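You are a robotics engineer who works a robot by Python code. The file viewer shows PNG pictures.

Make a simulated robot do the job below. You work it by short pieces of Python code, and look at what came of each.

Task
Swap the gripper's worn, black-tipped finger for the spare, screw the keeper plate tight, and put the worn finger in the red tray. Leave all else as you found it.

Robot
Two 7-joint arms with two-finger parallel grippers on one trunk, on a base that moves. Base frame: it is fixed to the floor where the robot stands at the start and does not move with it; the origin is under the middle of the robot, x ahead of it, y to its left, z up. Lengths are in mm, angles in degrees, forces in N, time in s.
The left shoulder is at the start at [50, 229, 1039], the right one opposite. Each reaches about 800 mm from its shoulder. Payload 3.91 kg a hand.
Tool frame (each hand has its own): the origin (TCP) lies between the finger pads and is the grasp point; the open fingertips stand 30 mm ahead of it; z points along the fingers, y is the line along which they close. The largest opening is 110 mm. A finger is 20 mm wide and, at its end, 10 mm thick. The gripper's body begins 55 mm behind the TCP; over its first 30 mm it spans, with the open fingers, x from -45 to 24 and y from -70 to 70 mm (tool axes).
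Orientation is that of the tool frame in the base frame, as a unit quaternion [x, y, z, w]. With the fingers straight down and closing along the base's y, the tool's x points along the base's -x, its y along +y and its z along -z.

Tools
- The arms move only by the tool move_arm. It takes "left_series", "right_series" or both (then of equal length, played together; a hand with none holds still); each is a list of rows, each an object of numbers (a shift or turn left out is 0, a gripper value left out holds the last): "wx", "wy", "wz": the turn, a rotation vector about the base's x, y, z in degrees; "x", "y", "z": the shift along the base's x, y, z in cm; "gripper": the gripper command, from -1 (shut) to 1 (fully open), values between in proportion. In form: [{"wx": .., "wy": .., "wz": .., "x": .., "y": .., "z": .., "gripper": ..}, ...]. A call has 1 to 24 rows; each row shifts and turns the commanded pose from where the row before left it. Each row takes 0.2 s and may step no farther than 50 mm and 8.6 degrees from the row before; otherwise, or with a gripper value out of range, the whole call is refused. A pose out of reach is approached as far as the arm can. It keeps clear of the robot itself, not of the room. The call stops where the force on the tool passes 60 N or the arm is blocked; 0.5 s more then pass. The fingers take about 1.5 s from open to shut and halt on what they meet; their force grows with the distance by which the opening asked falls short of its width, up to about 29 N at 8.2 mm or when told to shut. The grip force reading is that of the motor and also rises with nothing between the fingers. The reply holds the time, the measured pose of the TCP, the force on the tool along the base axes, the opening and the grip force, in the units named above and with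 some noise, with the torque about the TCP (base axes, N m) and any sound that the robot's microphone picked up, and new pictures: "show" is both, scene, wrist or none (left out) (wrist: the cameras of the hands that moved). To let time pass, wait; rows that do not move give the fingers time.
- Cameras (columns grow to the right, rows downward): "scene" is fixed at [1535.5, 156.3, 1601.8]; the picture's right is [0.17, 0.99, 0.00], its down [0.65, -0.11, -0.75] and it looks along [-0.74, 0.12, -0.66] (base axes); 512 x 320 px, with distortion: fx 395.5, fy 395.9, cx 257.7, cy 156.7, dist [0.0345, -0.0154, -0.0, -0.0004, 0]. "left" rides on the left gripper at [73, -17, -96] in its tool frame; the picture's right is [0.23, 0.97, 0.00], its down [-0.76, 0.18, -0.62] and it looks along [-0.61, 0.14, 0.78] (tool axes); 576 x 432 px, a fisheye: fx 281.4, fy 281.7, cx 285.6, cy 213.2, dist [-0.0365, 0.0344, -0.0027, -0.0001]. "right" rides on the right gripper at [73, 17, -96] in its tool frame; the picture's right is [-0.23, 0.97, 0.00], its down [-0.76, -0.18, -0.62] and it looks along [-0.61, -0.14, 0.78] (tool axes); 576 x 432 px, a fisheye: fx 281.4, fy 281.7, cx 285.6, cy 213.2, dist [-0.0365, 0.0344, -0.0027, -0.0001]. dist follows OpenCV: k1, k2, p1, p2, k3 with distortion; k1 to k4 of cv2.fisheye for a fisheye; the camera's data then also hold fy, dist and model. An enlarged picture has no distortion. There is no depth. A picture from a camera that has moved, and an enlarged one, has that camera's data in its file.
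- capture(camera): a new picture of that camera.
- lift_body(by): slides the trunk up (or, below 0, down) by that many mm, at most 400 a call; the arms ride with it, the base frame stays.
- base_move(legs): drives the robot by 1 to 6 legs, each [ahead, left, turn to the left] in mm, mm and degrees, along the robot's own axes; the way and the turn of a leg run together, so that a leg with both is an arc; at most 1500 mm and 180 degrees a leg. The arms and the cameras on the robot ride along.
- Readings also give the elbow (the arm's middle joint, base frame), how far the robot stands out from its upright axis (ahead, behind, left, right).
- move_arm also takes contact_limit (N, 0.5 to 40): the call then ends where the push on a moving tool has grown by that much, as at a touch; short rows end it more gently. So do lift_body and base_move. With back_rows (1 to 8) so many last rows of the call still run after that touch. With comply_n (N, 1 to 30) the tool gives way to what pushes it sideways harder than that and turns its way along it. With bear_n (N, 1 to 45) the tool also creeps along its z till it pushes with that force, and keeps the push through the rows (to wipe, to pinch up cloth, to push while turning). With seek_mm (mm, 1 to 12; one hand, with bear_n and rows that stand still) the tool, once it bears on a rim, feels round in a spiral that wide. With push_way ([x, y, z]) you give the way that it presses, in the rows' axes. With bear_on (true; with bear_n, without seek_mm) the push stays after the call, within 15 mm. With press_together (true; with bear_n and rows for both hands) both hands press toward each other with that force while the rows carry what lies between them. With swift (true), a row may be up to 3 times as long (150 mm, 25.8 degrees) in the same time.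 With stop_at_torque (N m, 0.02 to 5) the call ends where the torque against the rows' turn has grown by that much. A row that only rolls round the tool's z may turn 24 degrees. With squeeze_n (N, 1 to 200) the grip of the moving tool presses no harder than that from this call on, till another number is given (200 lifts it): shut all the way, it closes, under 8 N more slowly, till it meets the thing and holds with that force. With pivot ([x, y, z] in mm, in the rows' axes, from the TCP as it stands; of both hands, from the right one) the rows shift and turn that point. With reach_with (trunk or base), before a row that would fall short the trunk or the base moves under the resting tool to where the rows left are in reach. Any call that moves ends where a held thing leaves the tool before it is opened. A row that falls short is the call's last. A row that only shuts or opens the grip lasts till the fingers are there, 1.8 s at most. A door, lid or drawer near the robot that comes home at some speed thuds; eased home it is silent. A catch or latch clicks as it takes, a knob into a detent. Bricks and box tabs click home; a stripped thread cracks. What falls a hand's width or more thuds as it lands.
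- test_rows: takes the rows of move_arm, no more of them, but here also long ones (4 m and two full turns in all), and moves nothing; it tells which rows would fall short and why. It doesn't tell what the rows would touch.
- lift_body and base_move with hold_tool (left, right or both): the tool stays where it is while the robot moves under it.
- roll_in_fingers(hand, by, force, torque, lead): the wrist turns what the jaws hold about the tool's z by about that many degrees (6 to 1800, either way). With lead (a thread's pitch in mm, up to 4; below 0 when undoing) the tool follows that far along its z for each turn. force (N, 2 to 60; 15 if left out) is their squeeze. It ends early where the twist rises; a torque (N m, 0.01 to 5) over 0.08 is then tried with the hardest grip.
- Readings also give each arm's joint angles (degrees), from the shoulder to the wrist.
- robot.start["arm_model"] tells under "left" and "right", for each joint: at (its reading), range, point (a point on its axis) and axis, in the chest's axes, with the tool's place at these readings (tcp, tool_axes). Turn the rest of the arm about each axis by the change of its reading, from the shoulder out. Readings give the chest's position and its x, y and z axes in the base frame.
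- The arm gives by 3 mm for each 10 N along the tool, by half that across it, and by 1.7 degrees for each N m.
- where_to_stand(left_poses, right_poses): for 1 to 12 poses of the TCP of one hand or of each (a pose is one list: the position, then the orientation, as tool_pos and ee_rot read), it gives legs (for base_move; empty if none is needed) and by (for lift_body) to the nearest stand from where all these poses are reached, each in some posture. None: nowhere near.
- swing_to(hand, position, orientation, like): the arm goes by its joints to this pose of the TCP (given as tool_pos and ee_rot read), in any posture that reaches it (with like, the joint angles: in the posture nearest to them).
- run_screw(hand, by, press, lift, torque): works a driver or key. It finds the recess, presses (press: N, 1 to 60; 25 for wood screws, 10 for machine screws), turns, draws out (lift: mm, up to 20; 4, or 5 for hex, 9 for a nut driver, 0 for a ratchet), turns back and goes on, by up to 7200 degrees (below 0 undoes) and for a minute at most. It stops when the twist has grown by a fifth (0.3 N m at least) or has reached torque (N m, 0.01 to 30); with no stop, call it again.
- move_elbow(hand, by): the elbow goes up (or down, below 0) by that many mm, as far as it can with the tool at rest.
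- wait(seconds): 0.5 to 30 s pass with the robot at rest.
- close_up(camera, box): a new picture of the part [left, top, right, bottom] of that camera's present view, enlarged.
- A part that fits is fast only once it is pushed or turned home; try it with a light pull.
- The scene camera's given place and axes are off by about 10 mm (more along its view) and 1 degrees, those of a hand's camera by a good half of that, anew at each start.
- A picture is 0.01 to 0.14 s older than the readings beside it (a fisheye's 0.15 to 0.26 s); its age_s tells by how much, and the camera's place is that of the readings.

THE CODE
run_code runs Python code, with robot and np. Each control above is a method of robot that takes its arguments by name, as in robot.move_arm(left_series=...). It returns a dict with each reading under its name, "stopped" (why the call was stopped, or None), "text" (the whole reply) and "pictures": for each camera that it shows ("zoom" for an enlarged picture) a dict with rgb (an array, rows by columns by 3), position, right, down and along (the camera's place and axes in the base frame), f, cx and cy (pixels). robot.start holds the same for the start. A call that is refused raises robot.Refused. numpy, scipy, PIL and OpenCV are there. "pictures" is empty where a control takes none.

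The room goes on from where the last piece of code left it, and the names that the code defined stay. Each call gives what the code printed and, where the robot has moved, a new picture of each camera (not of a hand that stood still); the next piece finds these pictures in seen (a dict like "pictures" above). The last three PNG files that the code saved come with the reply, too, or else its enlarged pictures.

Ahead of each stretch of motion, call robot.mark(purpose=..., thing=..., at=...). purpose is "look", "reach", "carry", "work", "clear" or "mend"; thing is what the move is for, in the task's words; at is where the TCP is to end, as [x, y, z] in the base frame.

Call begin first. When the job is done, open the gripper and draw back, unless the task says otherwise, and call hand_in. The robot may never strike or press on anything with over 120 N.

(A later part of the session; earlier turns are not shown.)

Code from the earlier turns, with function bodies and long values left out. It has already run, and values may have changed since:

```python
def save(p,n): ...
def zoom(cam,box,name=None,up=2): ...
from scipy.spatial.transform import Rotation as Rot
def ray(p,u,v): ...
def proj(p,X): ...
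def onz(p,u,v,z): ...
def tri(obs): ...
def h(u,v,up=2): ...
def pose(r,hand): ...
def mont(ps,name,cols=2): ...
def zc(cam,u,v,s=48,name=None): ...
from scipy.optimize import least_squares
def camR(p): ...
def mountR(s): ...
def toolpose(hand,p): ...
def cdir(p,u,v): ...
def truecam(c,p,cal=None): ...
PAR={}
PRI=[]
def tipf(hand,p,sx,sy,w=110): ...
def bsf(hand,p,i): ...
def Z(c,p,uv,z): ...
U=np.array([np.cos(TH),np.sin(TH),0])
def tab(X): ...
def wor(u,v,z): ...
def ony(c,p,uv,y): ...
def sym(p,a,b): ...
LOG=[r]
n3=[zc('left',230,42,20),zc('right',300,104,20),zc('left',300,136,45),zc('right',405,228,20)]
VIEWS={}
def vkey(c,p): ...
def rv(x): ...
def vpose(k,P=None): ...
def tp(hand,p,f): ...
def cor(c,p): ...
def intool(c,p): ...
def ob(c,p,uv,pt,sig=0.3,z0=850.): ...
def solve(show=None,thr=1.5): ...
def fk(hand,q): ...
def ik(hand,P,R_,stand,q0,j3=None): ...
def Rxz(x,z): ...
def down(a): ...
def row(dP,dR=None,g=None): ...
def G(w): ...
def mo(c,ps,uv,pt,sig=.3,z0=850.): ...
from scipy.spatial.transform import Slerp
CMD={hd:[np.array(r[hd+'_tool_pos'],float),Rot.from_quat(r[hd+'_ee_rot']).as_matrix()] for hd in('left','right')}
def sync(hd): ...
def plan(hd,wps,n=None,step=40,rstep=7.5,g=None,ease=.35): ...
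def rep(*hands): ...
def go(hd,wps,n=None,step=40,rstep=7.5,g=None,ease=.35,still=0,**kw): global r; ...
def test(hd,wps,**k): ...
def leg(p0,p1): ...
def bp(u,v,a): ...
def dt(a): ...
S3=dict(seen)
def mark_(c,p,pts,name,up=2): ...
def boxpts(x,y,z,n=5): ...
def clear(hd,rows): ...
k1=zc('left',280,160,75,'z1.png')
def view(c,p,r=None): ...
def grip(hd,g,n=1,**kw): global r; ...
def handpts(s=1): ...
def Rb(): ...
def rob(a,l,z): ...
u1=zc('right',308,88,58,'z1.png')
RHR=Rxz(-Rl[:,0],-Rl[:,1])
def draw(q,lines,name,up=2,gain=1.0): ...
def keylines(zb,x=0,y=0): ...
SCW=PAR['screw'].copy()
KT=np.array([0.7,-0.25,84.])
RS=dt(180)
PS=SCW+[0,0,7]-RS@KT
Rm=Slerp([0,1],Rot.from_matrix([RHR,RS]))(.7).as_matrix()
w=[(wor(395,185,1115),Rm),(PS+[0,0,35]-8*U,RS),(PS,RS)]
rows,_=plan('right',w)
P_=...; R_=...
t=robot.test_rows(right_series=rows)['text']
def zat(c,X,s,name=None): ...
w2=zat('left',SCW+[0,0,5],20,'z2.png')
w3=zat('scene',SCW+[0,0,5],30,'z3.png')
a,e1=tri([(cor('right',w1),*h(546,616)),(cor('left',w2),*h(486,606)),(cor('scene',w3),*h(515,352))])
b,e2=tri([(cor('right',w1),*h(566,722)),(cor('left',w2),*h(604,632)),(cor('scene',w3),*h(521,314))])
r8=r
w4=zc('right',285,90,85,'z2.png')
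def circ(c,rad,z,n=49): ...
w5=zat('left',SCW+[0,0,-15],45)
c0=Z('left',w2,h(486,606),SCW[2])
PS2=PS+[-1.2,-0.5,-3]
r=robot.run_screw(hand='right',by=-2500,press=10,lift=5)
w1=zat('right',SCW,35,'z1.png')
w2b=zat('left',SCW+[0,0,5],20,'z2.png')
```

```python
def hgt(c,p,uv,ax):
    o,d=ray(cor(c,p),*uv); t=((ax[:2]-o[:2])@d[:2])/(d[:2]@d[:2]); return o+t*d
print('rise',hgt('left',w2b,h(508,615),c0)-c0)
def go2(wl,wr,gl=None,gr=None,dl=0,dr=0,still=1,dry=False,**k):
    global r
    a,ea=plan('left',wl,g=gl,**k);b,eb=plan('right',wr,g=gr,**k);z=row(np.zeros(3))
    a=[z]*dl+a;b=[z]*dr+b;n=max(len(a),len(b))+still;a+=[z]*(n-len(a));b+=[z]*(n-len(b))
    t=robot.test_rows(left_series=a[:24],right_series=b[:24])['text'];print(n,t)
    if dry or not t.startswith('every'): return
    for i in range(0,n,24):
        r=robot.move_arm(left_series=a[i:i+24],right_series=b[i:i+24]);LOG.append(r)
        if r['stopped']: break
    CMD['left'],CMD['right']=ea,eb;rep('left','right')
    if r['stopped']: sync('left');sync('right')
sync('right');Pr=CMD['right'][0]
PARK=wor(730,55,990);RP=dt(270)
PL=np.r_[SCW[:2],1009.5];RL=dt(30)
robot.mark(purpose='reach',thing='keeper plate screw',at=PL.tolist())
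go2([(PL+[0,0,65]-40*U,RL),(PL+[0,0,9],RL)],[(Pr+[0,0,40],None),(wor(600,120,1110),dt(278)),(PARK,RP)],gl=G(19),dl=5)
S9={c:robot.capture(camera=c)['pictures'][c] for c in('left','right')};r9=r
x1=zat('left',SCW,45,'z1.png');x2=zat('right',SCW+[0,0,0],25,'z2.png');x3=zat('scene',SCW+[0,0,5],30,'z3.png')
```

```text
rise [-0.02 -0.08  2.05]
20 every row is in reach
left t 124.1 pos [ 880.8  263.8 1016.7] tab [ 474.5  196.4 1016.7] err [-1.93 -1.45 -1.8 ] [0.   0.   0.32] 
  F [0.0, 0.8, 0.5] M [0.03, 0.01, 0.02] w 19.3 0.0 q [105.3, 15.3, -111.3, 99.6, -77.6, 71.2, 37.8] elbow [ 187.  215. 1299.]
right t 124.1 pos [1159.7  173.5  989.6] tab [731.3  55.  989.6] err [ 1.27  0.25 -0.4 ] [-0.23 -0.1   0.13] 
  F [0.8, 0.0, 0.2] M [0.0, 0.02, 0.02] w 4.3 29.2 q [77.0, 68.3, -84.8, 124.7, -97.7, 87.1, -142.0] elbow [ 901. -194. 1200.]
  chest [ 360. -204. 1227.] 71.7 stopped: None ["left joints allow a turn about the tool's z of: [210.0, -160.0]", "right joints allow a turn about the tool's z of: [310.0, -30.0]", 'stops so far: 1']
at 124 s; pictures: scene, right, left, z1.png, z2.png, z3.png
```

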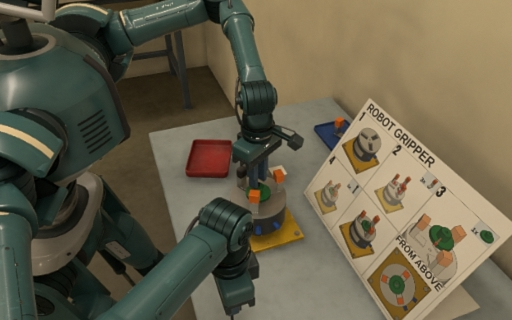

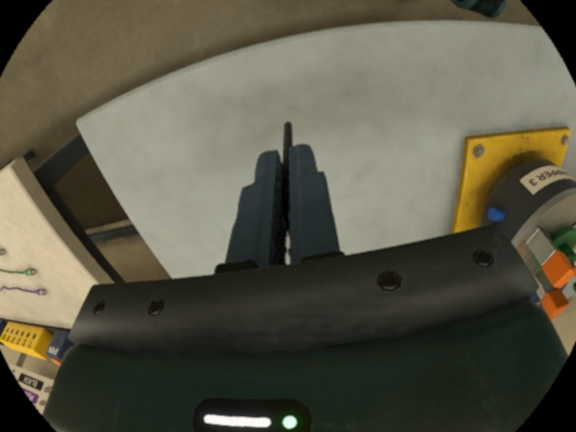

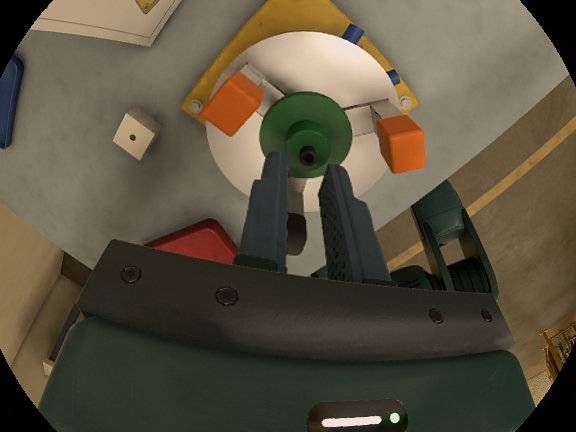

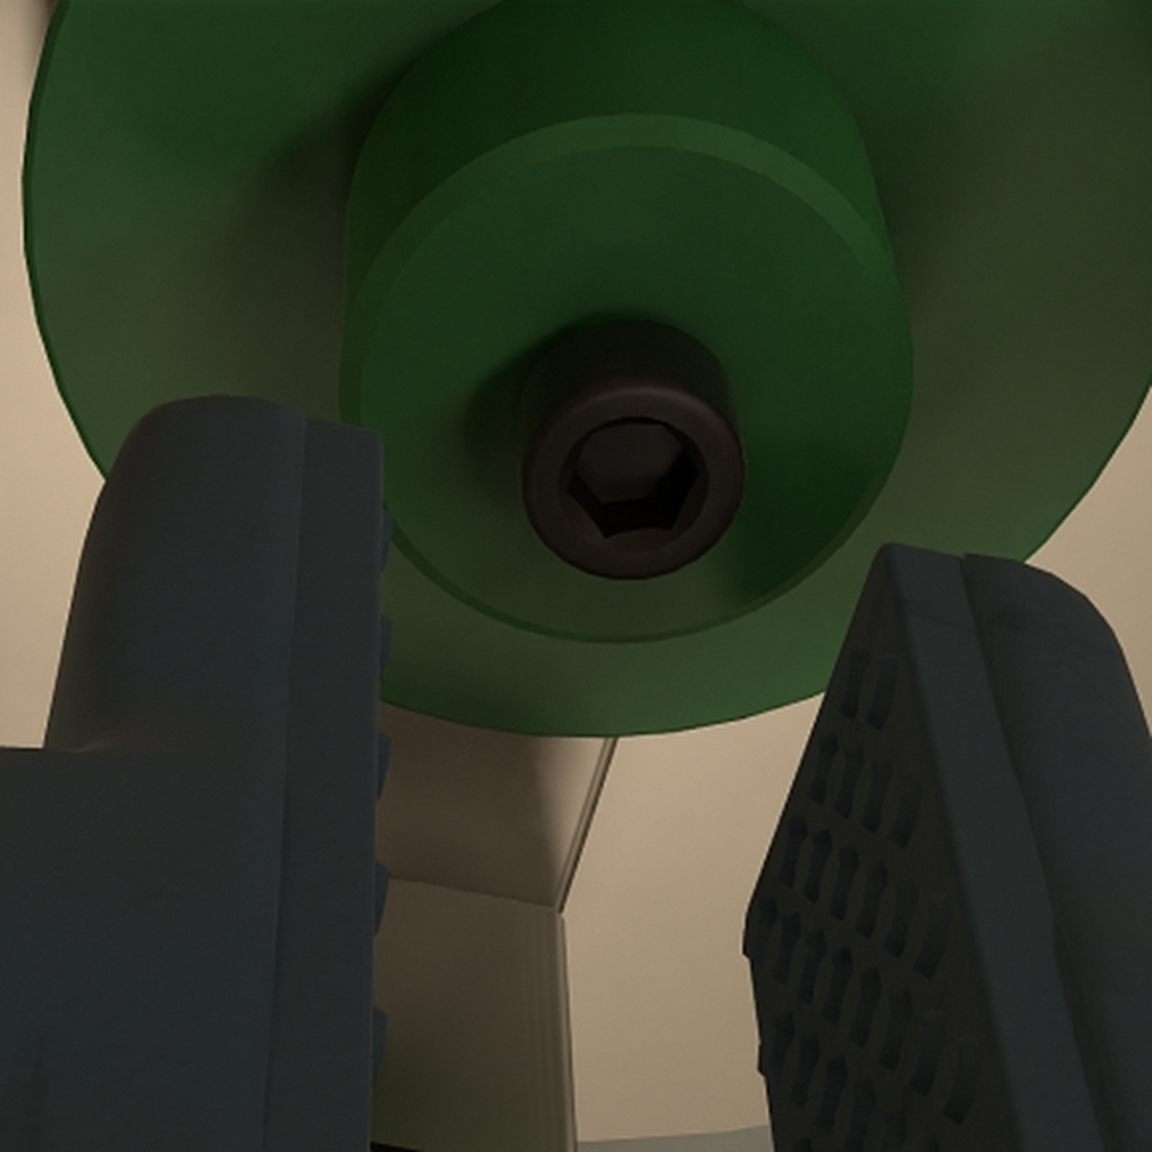

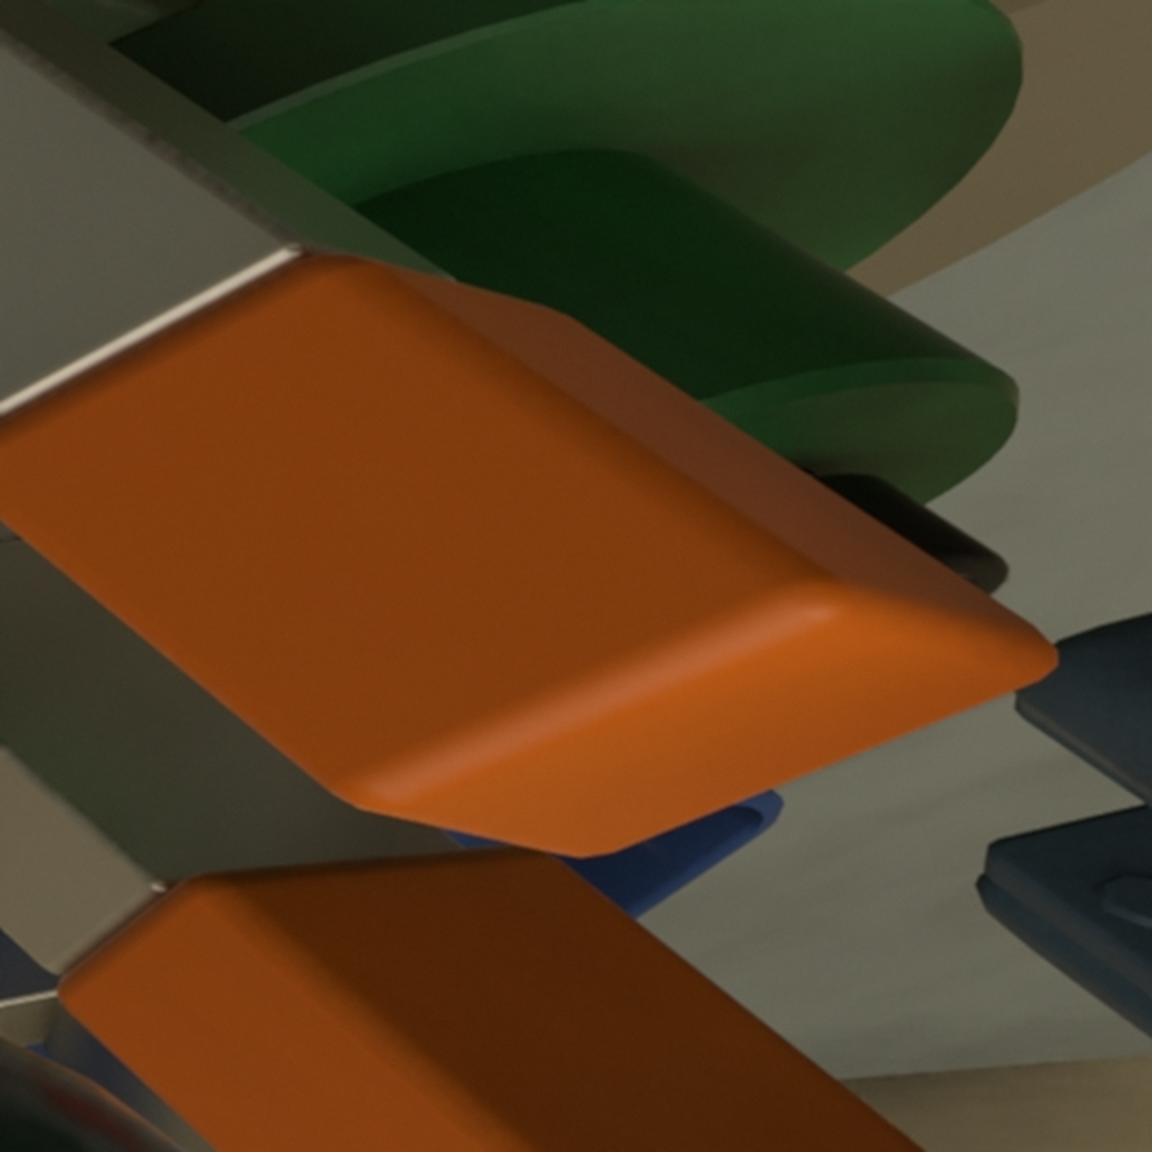

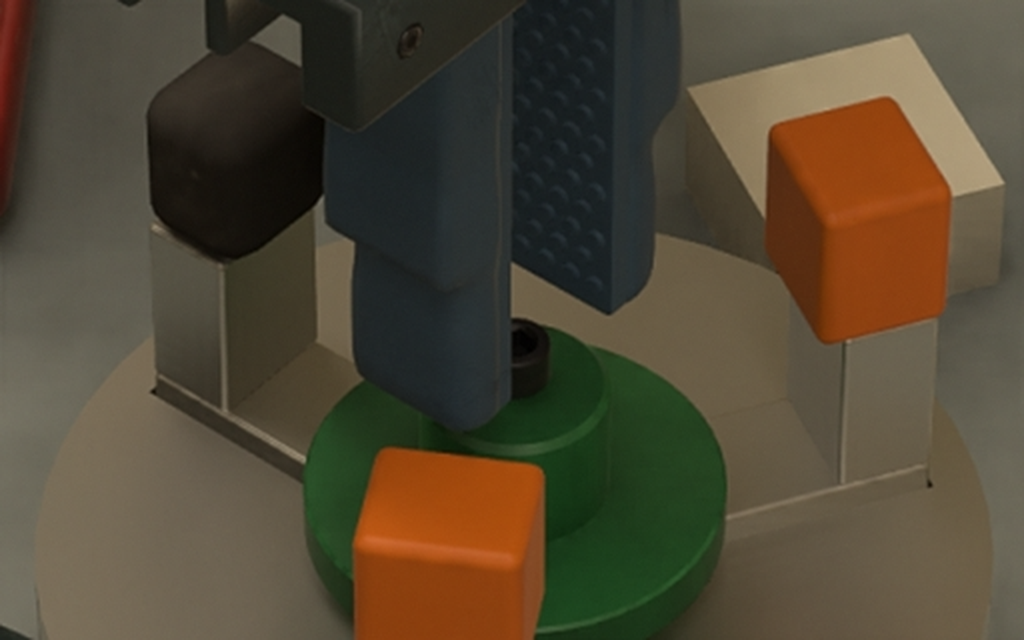

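```python
view('left',S9['left'],r)
y1=[zat('left',PAR[n],18) for n in('b3','b2','wbh')]+[zc('left',305,135,100)];mont(y1,'z1.png')
print(VIEWS[vkey('left',S9['left'])]['d'])
for z in(30,31,32,33): print(onz(intool('left',x1),*h(633,480),z))
```

```text
[ 0.1  -0.1   0.03 -1.21 -0.09 -0.88]
[ 9.89 -0.07 30.  ]
[ 9.4   0.11 31.  ]
[ 8.92  0.3  32.  ]
[ 8.43  0.48 33.  ]
at 124 s; pictures: z1.png
```

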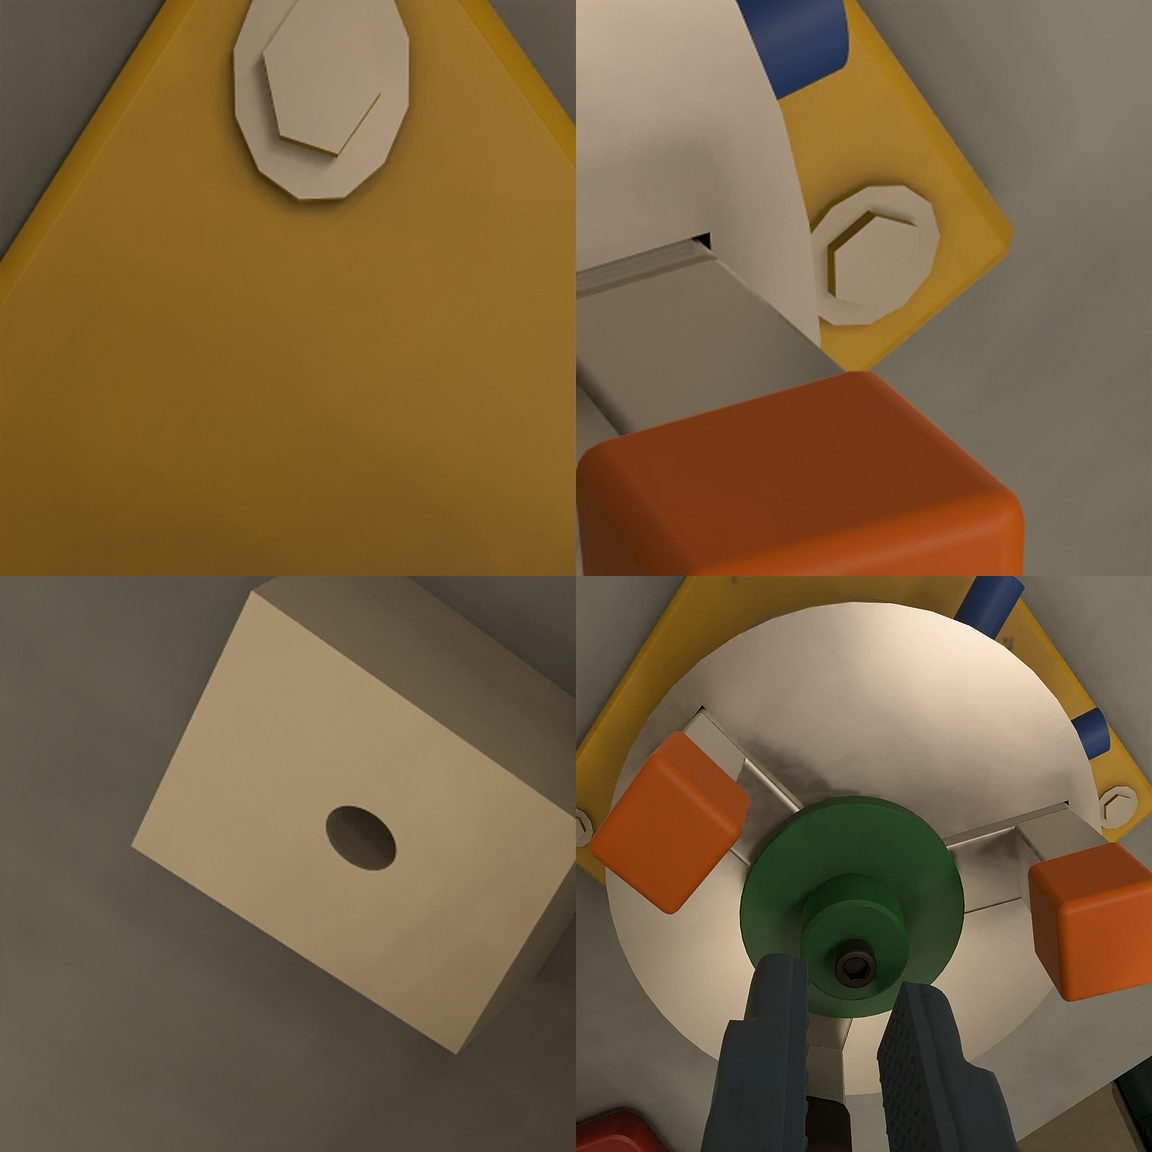

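```python
def pnp(c,obs,p):
    t0,R0_=toolpose(c,p);q=[(ray(intool(c,pp),*uv),np.array(X)) for pp,uv,X in obs]
    def f(x):
        R_=rv(x[:3])@R0_;t=t0+x[3:];e=[]
        for (o,d),X in q:
            Y=R_.T@(X-t)-o;e.append((Y-d*(Y@d))/.2)
        return np.r_[np.concatenate(e),x[:3]/.2,x[3:]/10]
    s=least_squares(f,np.zeros(6)); print('pnp d',s.x,'res',np.abs(s.fun[:-6]).max()*.2); return t0+s.x[3:],rv(s.x[:3])@R0_
print(toolpose('left',y1[0])[0],toolpose('left',x1)[0],toolpose('left',S9['left'])[0])
print(pnp('left',[(y1[1],(874-576,255),PAR['b2']),(y1[2],(361,838-576),PAR['wbh']),(y1[2],(252,591-576),PAR['wb3']),(y1[2],(132,845-576),PAR['wb2']),(y1[2],(456,1054-576),PAR['wb1']),(y1[3],(856-576,968-576),SCW+[0,0,2])],y1[0])[0])
x3=zat('scene',SCW+[0,0,15],40);t_,R_=toolpose('left',y1[0])
draw(cor('scene',x3),[[t_+R_@np.array(x) for x in [(10,s*10.3,0),(10,s*10.3,30),(-10,s*10.3,30),(-10,s*10.3,0)]] for s in(1,-1)]+[circ(SCW,5,SCW[2]+2)],'z1.png')
print(proj(intool('left',S9['left']),[[0,0,31],[10,10,30],[-10,10,30]]))
```

```text
[ 882.01  263.89 1017.58] [ 882.01  263.89 1017.58] [ 882.01  263.89 1017.58]
pnp d [ 0.33 -0.07 -0.18 -4.83 -1.56  6.32] res 0.14492830565160375
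[ 877.18  262.33 1023.9 ]
[[303.66 173.79]
 [327.81 162.39]
 [316.87 194.  ]]
at 124 s; pictures: z1.png
```

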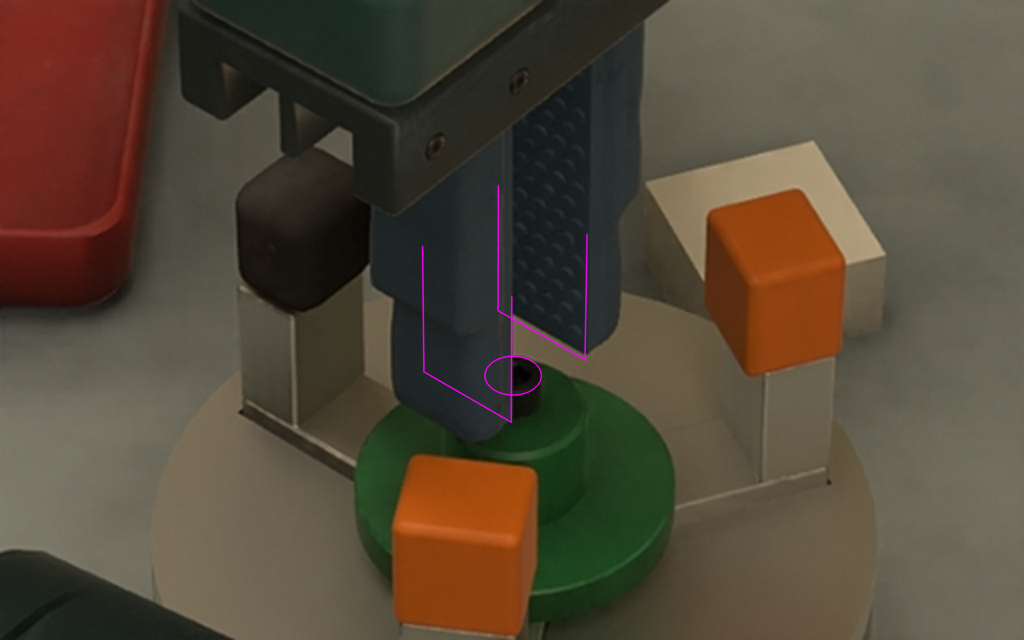

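```python
def wait(t=.5,*hands):
    global r
    r=robot.wait(seconds=t);LOG.append(r);rep(*hands)
wait(.5,'left')
x1=zat('left',SCW,45,'z1.png');view('left',x1,r);print(toolpose('left',x1)[0])
y1=[zat('left',PAR[n],22) for n in('b4','b2','wbh')]+[zc('left',250,75,22)];mont(y1,'z2.png')
```

```text
left t 124.6 pos [ 882.   264.  1018.7] tab [ 475.7  196.4 1018.7] err [-0.73 -1.25  0.2 ] [ 0.04 -0.11  0.32] 
  F [-0.6, 0.3, 0.0] M [0.01, 0.01, -0.01] w 19.3 0.0 q [105.4, 15.4, -111.3, 99.8, -77.7, 71.0, 37.9] elbow [ 189.  214. 1301.]
  chest [ 360. -204. 1227.] 71.7 stopped: None ['left_mean force: [0.09, 0.43, 0.17]', 'right_mean force: [0.12, 0.22, 0.36]', 'stops so far: 1']
[ 880.98  262.34 1017.92]
at 125 s; pictures: scene, z1.png, z2.png
```

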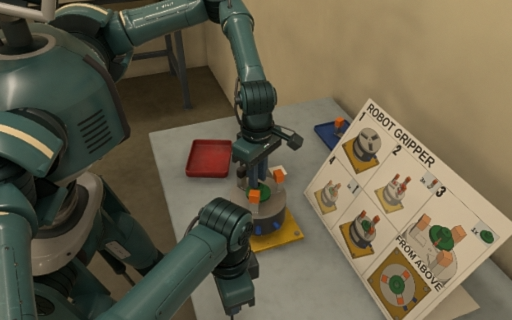

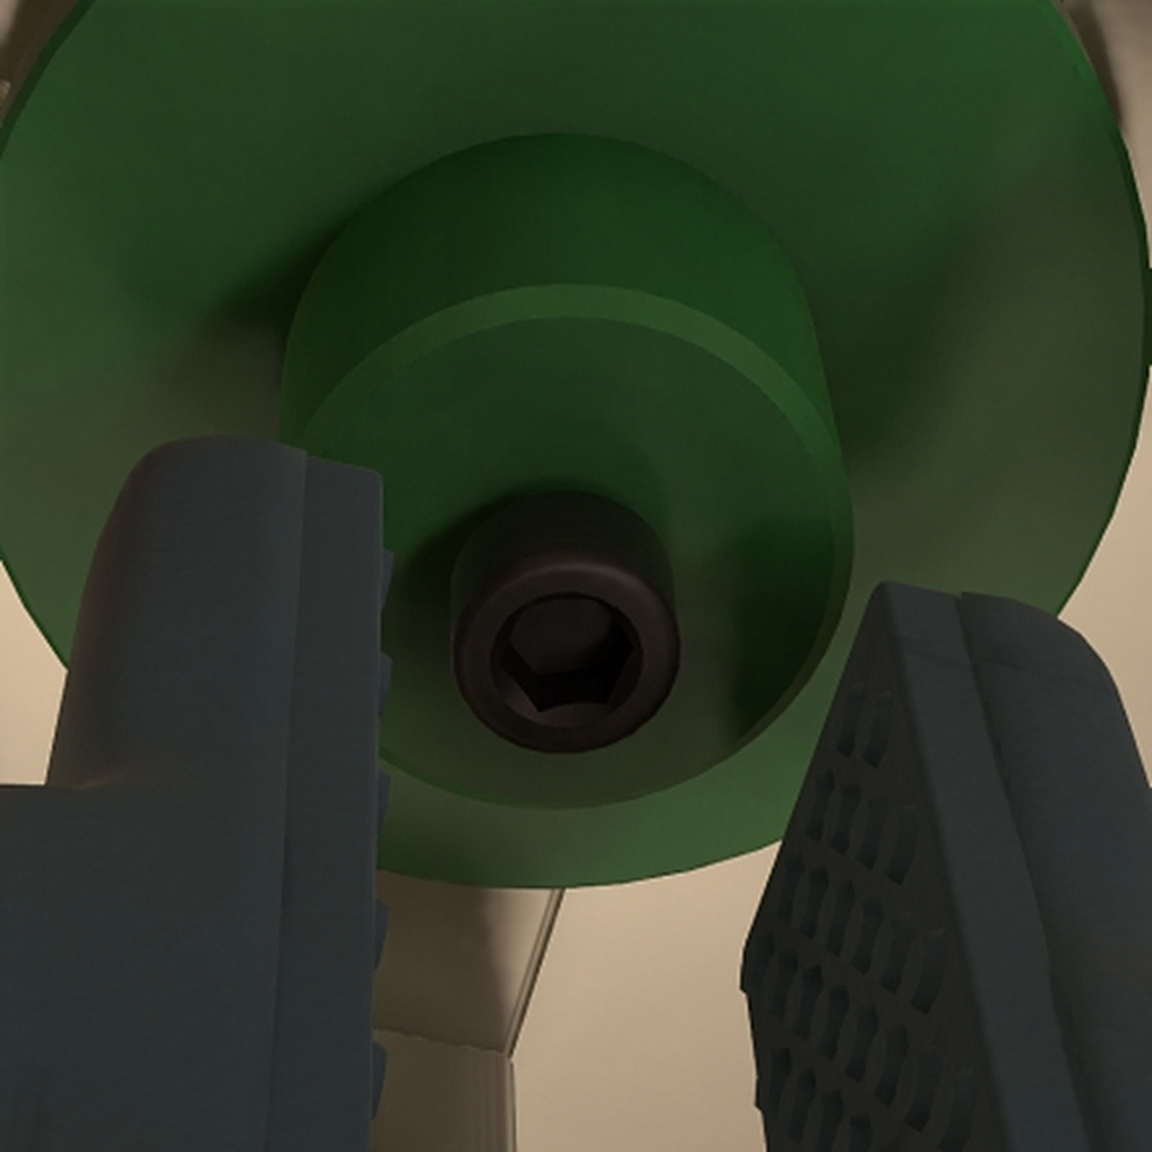

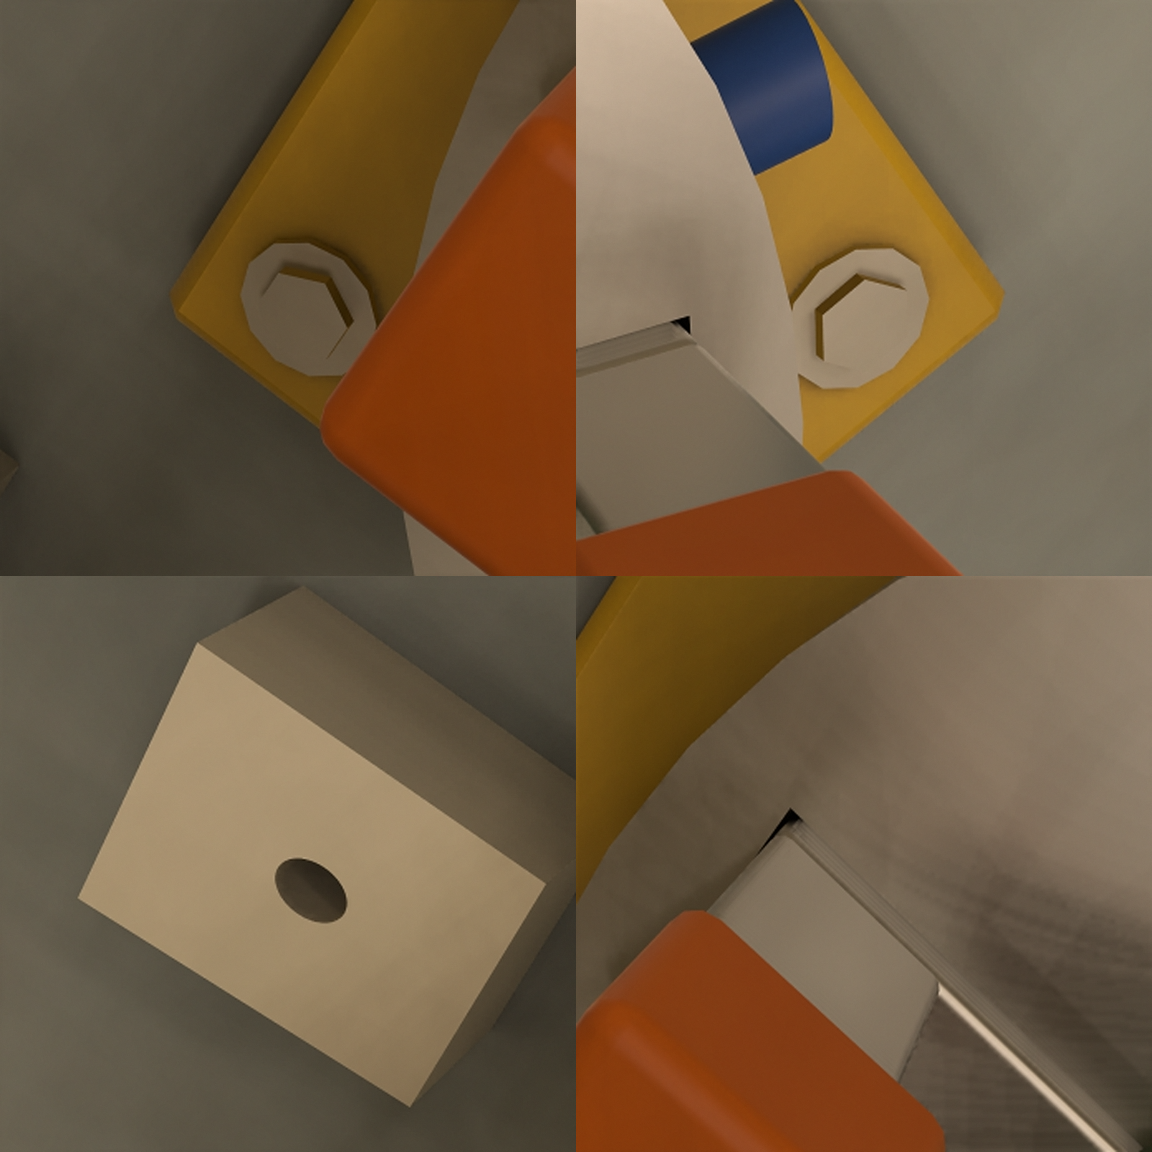

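```python
VIEWS[vkey('left',k1)]['sg']=np.array([.3]*3+[4]*3);VIEWS[vkey('left',S3['left'])]['sg']=np.array([.15]*3+[1.5]*3)
for n,uv in [('b4',(308.5,309)),('b2',(859.5,318.5)),('wbh',(311,890.5)),('wb3',(198,642)),('wb2',(79,898)),('wb1',(410,1106))]: mo('left',y1,uv,n,.15)
mo('left',y1,(690,316),'pk5',.15,948);mo('left',y1,(790,808),'pk4',.15,948)
ob('scene',w3,h(932,486),'pk4',.3)
PAR['rise1']=np.array([2.])
ob('left',x1,h(566,658),lambda P:P['screw']+[0,0,P['rise1'][0]],.1)
ob('left',w2,h(486,606),'screw',.1);ob('left',w2b,h(508,616),lambda P:P['screw']+[0,0,P['rise1'][0]],.1)
ob('left',w2,h(181,783),'pk6',.1,948);ob('left',w2b,h(181,781),'pk6',.1)
ob('right',u1,h(305,736),'pk6',.3)
view('right',w4,r8)
for n,uv in [('b1',(108.5,321.5)),('b4',(921,66.5)),('pk2',(346,393)),('pk3',(967,610)),('screw',(588,858))]: ob('right',w4,h(*uv),n,.15)
ob('left',w5,h(548,138),'pk4',.25);ob('left',w5,h(121,993),'pk1',.25)
PRI.append(lambda P:[(P['pk1'][2]-P[k][2])/.1 for k in('pk4','pk5','pk6')])
solve(['screw','rise1','pk1','pk2','pk3','pk4','pk5','pk6','wbh','kshort','sp1','sp2','sp3'])
t_,R_=vpose(vkey('left',x1));print(t_,R_.T@(PAR['screw']+[0,0,PAR['rise1'][0]]-t_))
SCW=PAR['screw'].copy()
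for k in range(1,7): d=PAR['pk%d'%k]-SCW;print(k,np.hypot(*d[:2]).round(2),np.degrees(np.arctan2(d[1],d[0])).round(2))
```

```text
scene [ 1.45 -0.14 -0.16  0.38 -7.5   6.59] +- [0.08 0.07 0.06 1.23 1.63 1.36]
left [ 0.12 -1.   -0.25 -6.99  0.63  1.05] +- [0.05 0.04 0.03 0.13 0.36 0.45]
right [-0.24 -0.75 -0.03  0.66  4.26  4.93] +- [0.05 0.04 0.03 0.11 0.36 0.45]
screw [882.35 265.13 983.92] +- [0.34 0.26 0.54]
rise1 [2.17] +- [0.24]
pk1 [845.24 219.26 948.05] +- [0.35 0.27 0.54]
pk2 [831.85 234.74 948.09] +- [0.32 0.26 0.55]
pk3 [861.41 320.5  948.05] +- [0.36 0.3  0.55]
pk4 [881.3  324.17 948.06] +- [0.37 0.3  0.55]
pk5 [940.78 255.59 948.05] +- [0.42 0.35 0.55]
pk6 [933.04 236.84 947.84] +- [0.66 0.32 0.56]
wbh [724.14 346.42 872.18] +- [0.31 0.28 0.58]
kshort [765.16 632.28 852.64] +- [0.41 0.62 0.84]
sp1 [568.14 558.36 865.82] +- [0.38 0.5  0.68]
sp2 [602.92 579.34 865.81] +- [0.39 0.53 0.68]
sp3 [558.41 574.65 865.83] +- [0.4  0.55 0.68]
outliers [(150, 'left', 'screw', 0.18), (152, 'left', 'pk6', 0.15), (154, 'right', 'pk6', 1.06), (161, 'left', 'pk1', 0.45)]
[ 881.18  263.13 1017.88] [ 2.15 -0.7  31.79]
1 59.0 -128.97
2 58.94 -148.96
3 59.19 110.71
4 59.05 91.02
5 59.2 -9.27
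6 58.05 -29.17
at 125 s; pictures: none, as the robot has not moved
```

```python
PL=CMD['left'][0]+RL@[2.15,-0.7,8.0]
go('left',[(PL,RL)],n=2,still=2)
x1=zat('left',SCW,45);print(onz(intool('left',x1),*proj(intool('left',x1),[0,0,23.8])[0],23.8))
draw(intool('left',x1),[circ([0,0],5,24.3),circ([0,0],12,32)],'z1.png',gain=1.6)
```

```text
left t 125.5 pos [ 883.1  266.1 1010.7] tab [ 477.2  198.2 1010.7] err [-0.79 -1.09  0.2 ] [ 0.15 -0.07  0.06] 
  F [0.9, 0.0, -0.1] M [0.03, 0.04, 0.0] w 19.3 0.1 q [104.5, 14.9, -111.8, 98.9, -78.3, 70.5, 37.6] elbow [ 193.  216. 1294.]
  chest [ 360. -204. 1227.] 71.7 stopped: None ['left_mean force: [0.5, 0.2, 0.36]', 'right_mean force: [0.14, -0.17, -0.23]', "left joints allow a turn about the tool's z of: [210.0, -160.0]", 'stops so far: 1']
[ 0.  -0.  23.8]
at 126 s; pictures: scene, left, z1.png
```

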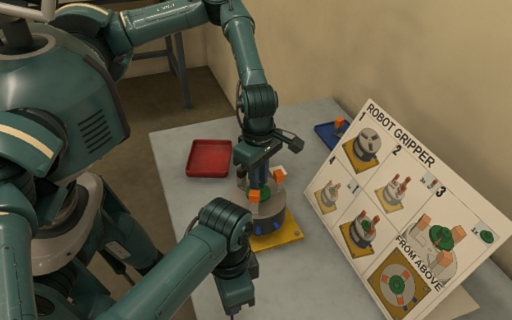

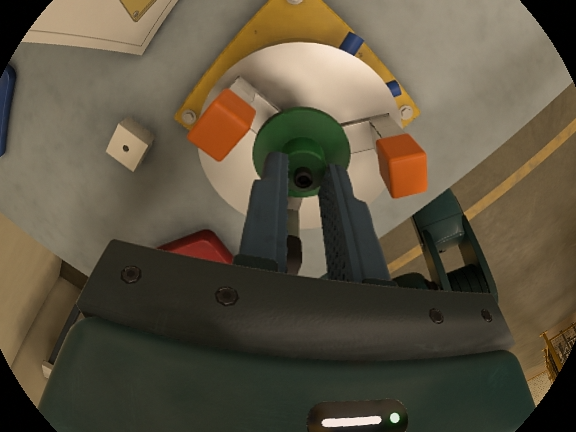

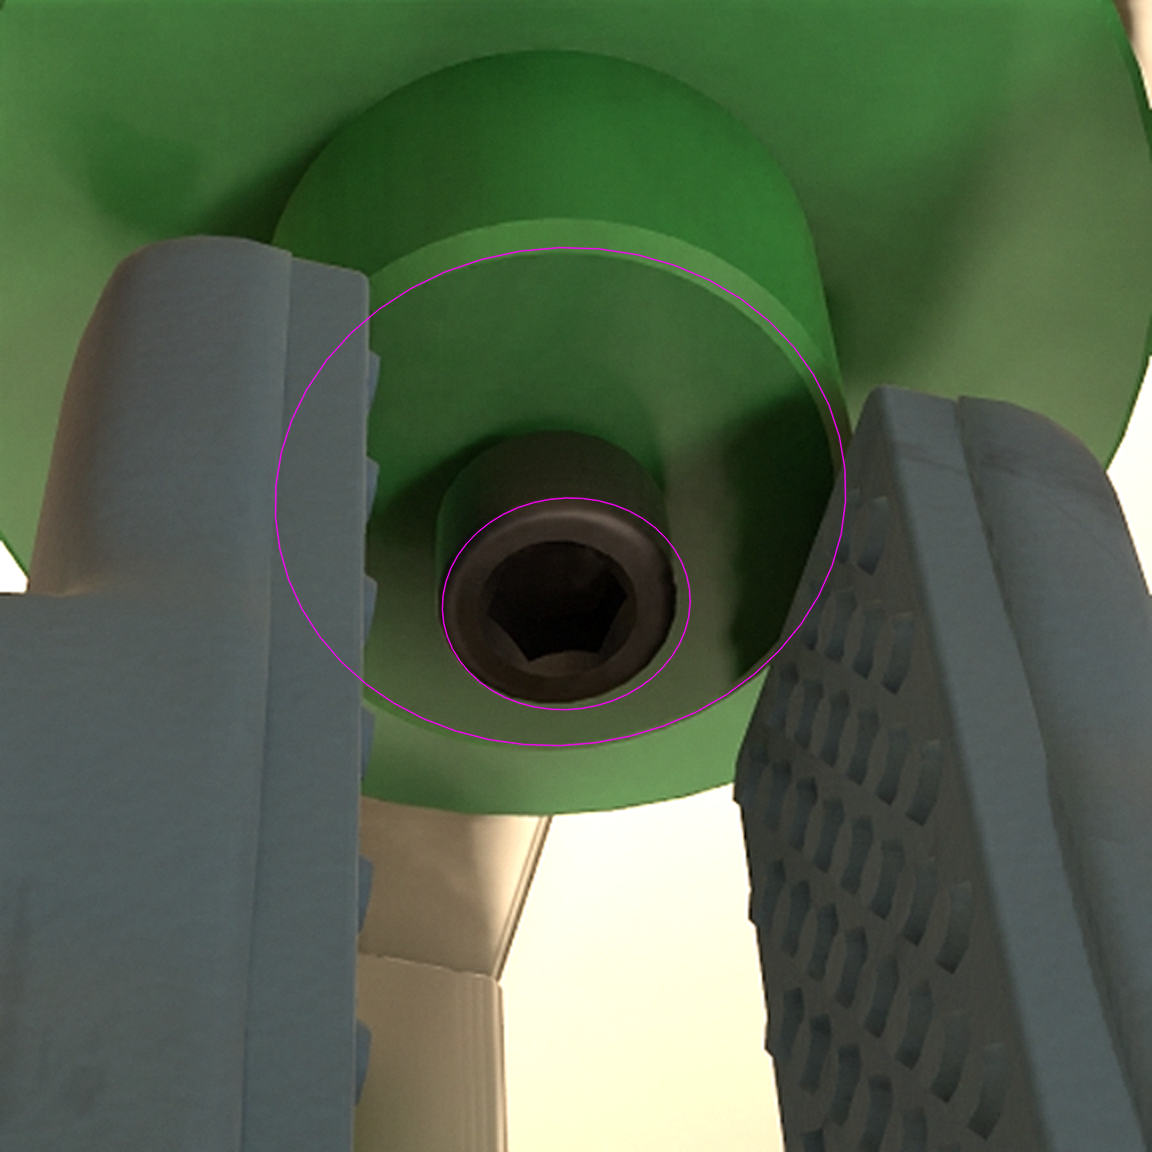

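```python
robot.mark(purpose='work',thing='keeper plate screw',at=[882.4,265.1,1019])
r=robot.roll_in_fingers(hand='left',by=-1800,force=15,lead=-2);LOG.append(r);rep('left')
x1=zat('left',SCW+[0,0,8],45,'z1.png');x3=zat('scene',SCW+[0,0,5],30,'z2.png');x2=zat('right',SCW,25,'z3.png')
```

```text
left t 172.2 pos [ 882.5  264.8 1021.4] tab [ 476.4  197.1 1021.4] err [-1.39 -2.39 10.9 ] [ -0.65  -0.4  141.05] 
  F [0.2, 0.3, 0.3] M [-0.01, 0.0, 0.02] w 7.8 20.2 q [119.3, 8.1, -127.1, 99.5, -61.4, 56.5, 172.2] elbow [ 218.  184. 1366.]
  chest [ 361. -204. 1225.] 71.7 stopped: it has come off its thread and is still held ['stops so far: 1', 'fingers rolled: -1220.0', 'strokes: 8']
at 172 s; pictures: scene, left, z1.png, z2.png, z3.png
```

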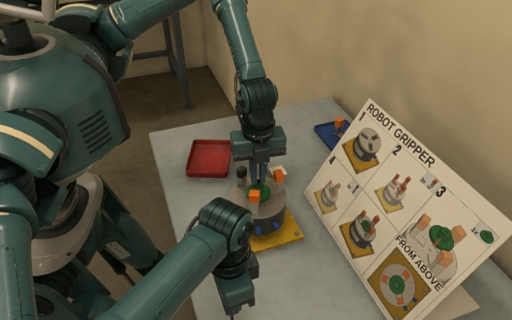

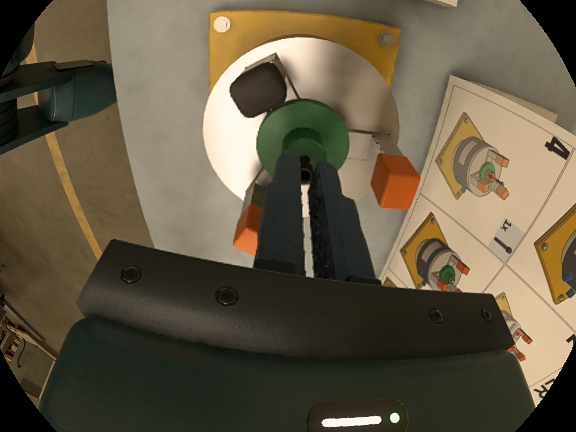

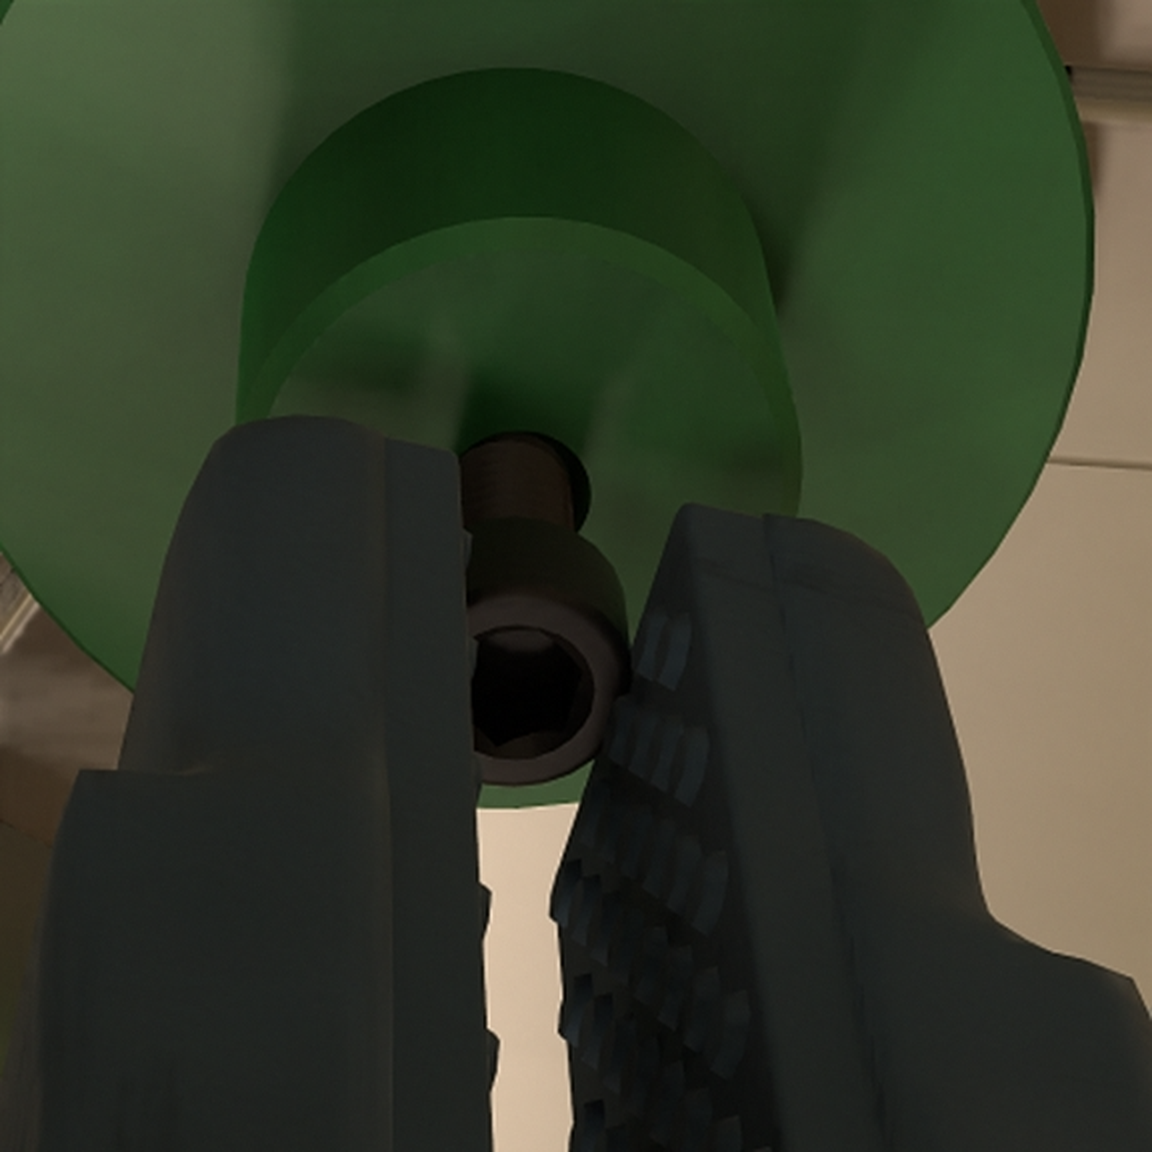

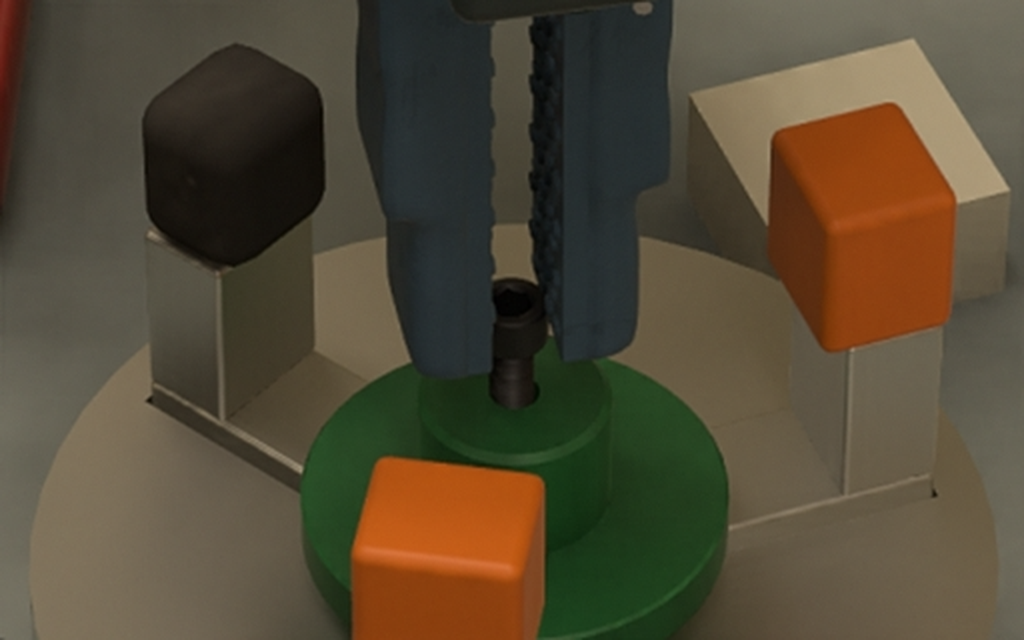

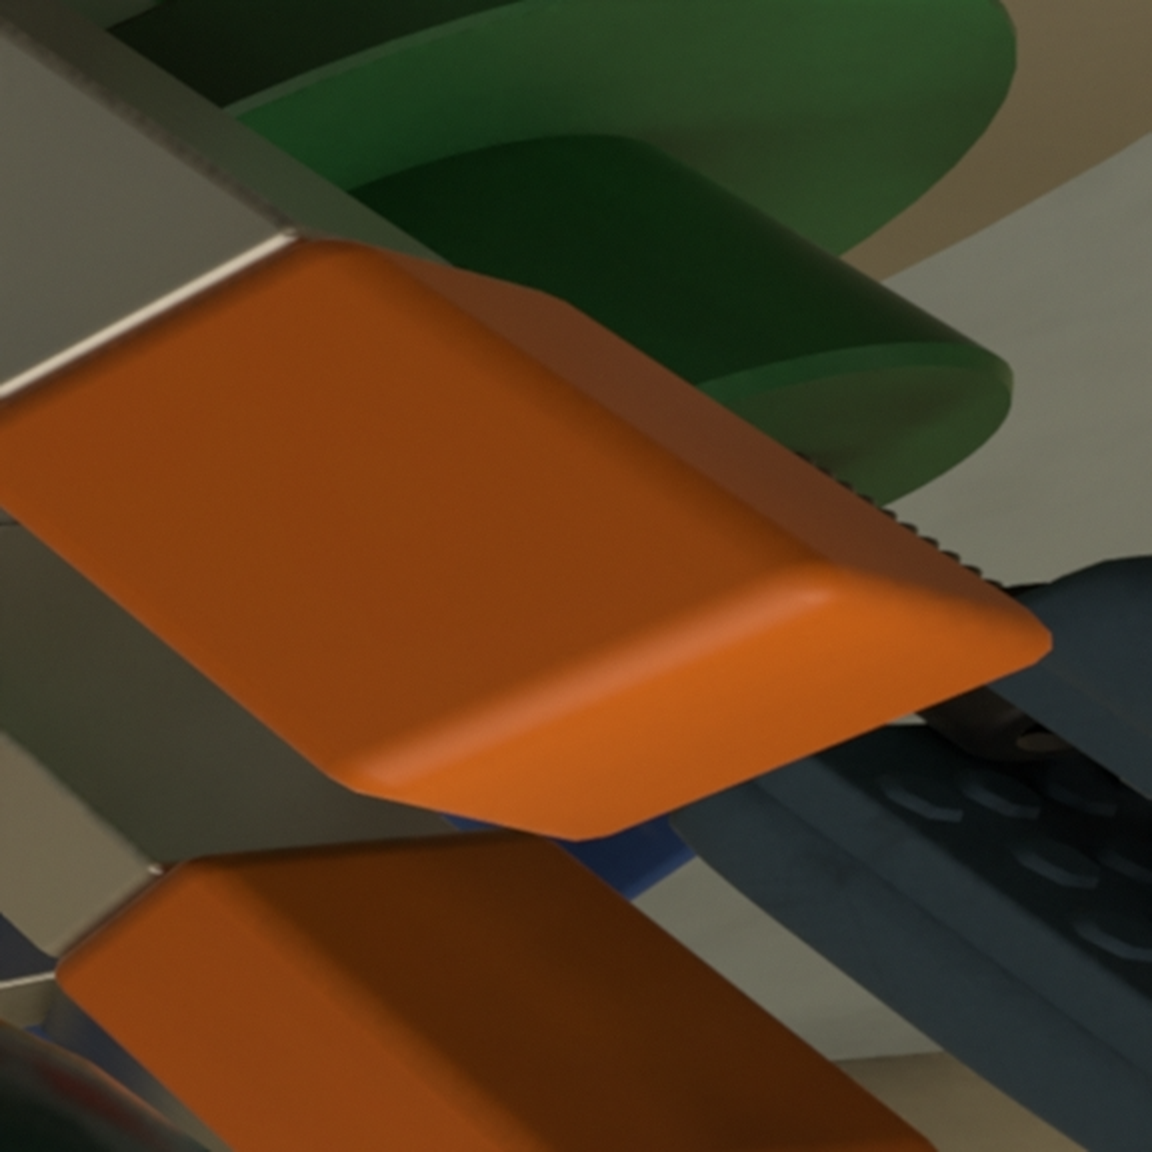

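```python
TR=[tab(Z('left',n3[2],(u,v-576),868)).round(0) for u,v in[(205,635),(530,790),(335,1145),(38,1022)]];print(TR)
print('rise held',hgt('scene',x3,h(517,298),SCW)[2]-hgt('scene',w3,h(515,352),SCW)[2])
def avgpose(hd):
    p=robot.capture(camera=hd)['pictures'][hd];t,R_=toolpose(hd,p);P,Q=pose(r,hd)
    return [(t+P)/2,Rot.concatenate([Q,Rot.from_matrix(R_)]).mean().as_matrix()]
CMD['left']=avgpose('left');print(CMD['left'][0])
RK=dt(60);PK=np.r_[SCW[:2],992.5]
robot.mark(purpose='reach',thing='keeper plate',at=PK.tolist())
go('left',[(CMD['left'][0]+[0,0,-2],None)],n=1)
grip('left',G(35))
go('left',[(PK+[0,0,16],dt(85)),(PK,RK)],rstep=8.4,ease=.15,still=2)
x1=zat('left',SCW,60);draw(intool('left',x1),[circ([0,0],12,14.6),circ([0,0],29,34)],'z1.png',gain=1.6)
x3=zat('scene',SCW+[0,0,5],30,'z2.png')
```

```text
[array([118., 120., 868.]), array([162., 229., 868.]), array([302., 176., 868.]), array([254.,  63., 868.])]
rise held 11.362799638657975
[ 884.07  264.23 1021.77]
left t 172.7 pos [ 882.1  265.  1019.1] tab [ 476.   197.3 1019.1] err [-1.97  0.77 -0.67] [-0.03 -0.03 -0.02] 
  F [0.6, 0.6, 0.0] M [-0.02, -0.02, -0.02] w 7.8 20.8 q [119.1, 8.0, -127.3, 99.5, -61.6, 56.2, 172.3] elbow [ 217.  188. 1365.]
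  chest [ 361. -204. 1225.] 71.7 stopped: None ["left joints allow a turn about the tool's z of: [350.0, -20.0]", 'stops so far: 1']
left t 173.5 pos [ 882.9  264.2 1020.4] tab [ 476.6  196.4 1020.4] err [-1.17 -0.03  0.63] [ 0.09 -0.02 -0.02] 
  F [0.6, 0.1, -0.3] M [0.0, 0.02, -0.02] w 34.5 0.1 q [119.1, 8.0, -127.3, 99.7, -61.6, 56.1, 172.5] elbow [ 219.  186. 1368.]
  chest [ 361. -204. 1225.] 71.7 stopped: None ['left_mean force: [-0.1, -0.23, -0.29]', 'right_mean force: [-0.1, -0.11, -0.09]', "left joints allow a turn about the tool's z of: [350.0, -20.0]", 'stops so far: 1']
left t 177.2 pos [880.6 266.1 992.5] tab [474.7 198.7 992.5] err [-1.75  0.97 -0.  ] [-0.07  0.09  0.46] 
  F [0.0, 0.1, 0.5] M [-0.01, 0.0, 0.01] w 34.5 0.0 q [106.3, 13.0, -117.3, 98.6, -76.3, 65.3, 67.2] elbow [ 200.  211. 1304.]
  chest [ 361. -204. 1225.] 71.7 stopped: None ['left_mean force: [0.07, -0.19, 0.15]', 'right_mean force: [-0.25, -0.05, -0.9]', "left joints allow a turn about the tool's z of: [240.0, -120.0]", 'stops so far: 1']
at 177 s; pictures: scene, left, z1.png, z2.png
```

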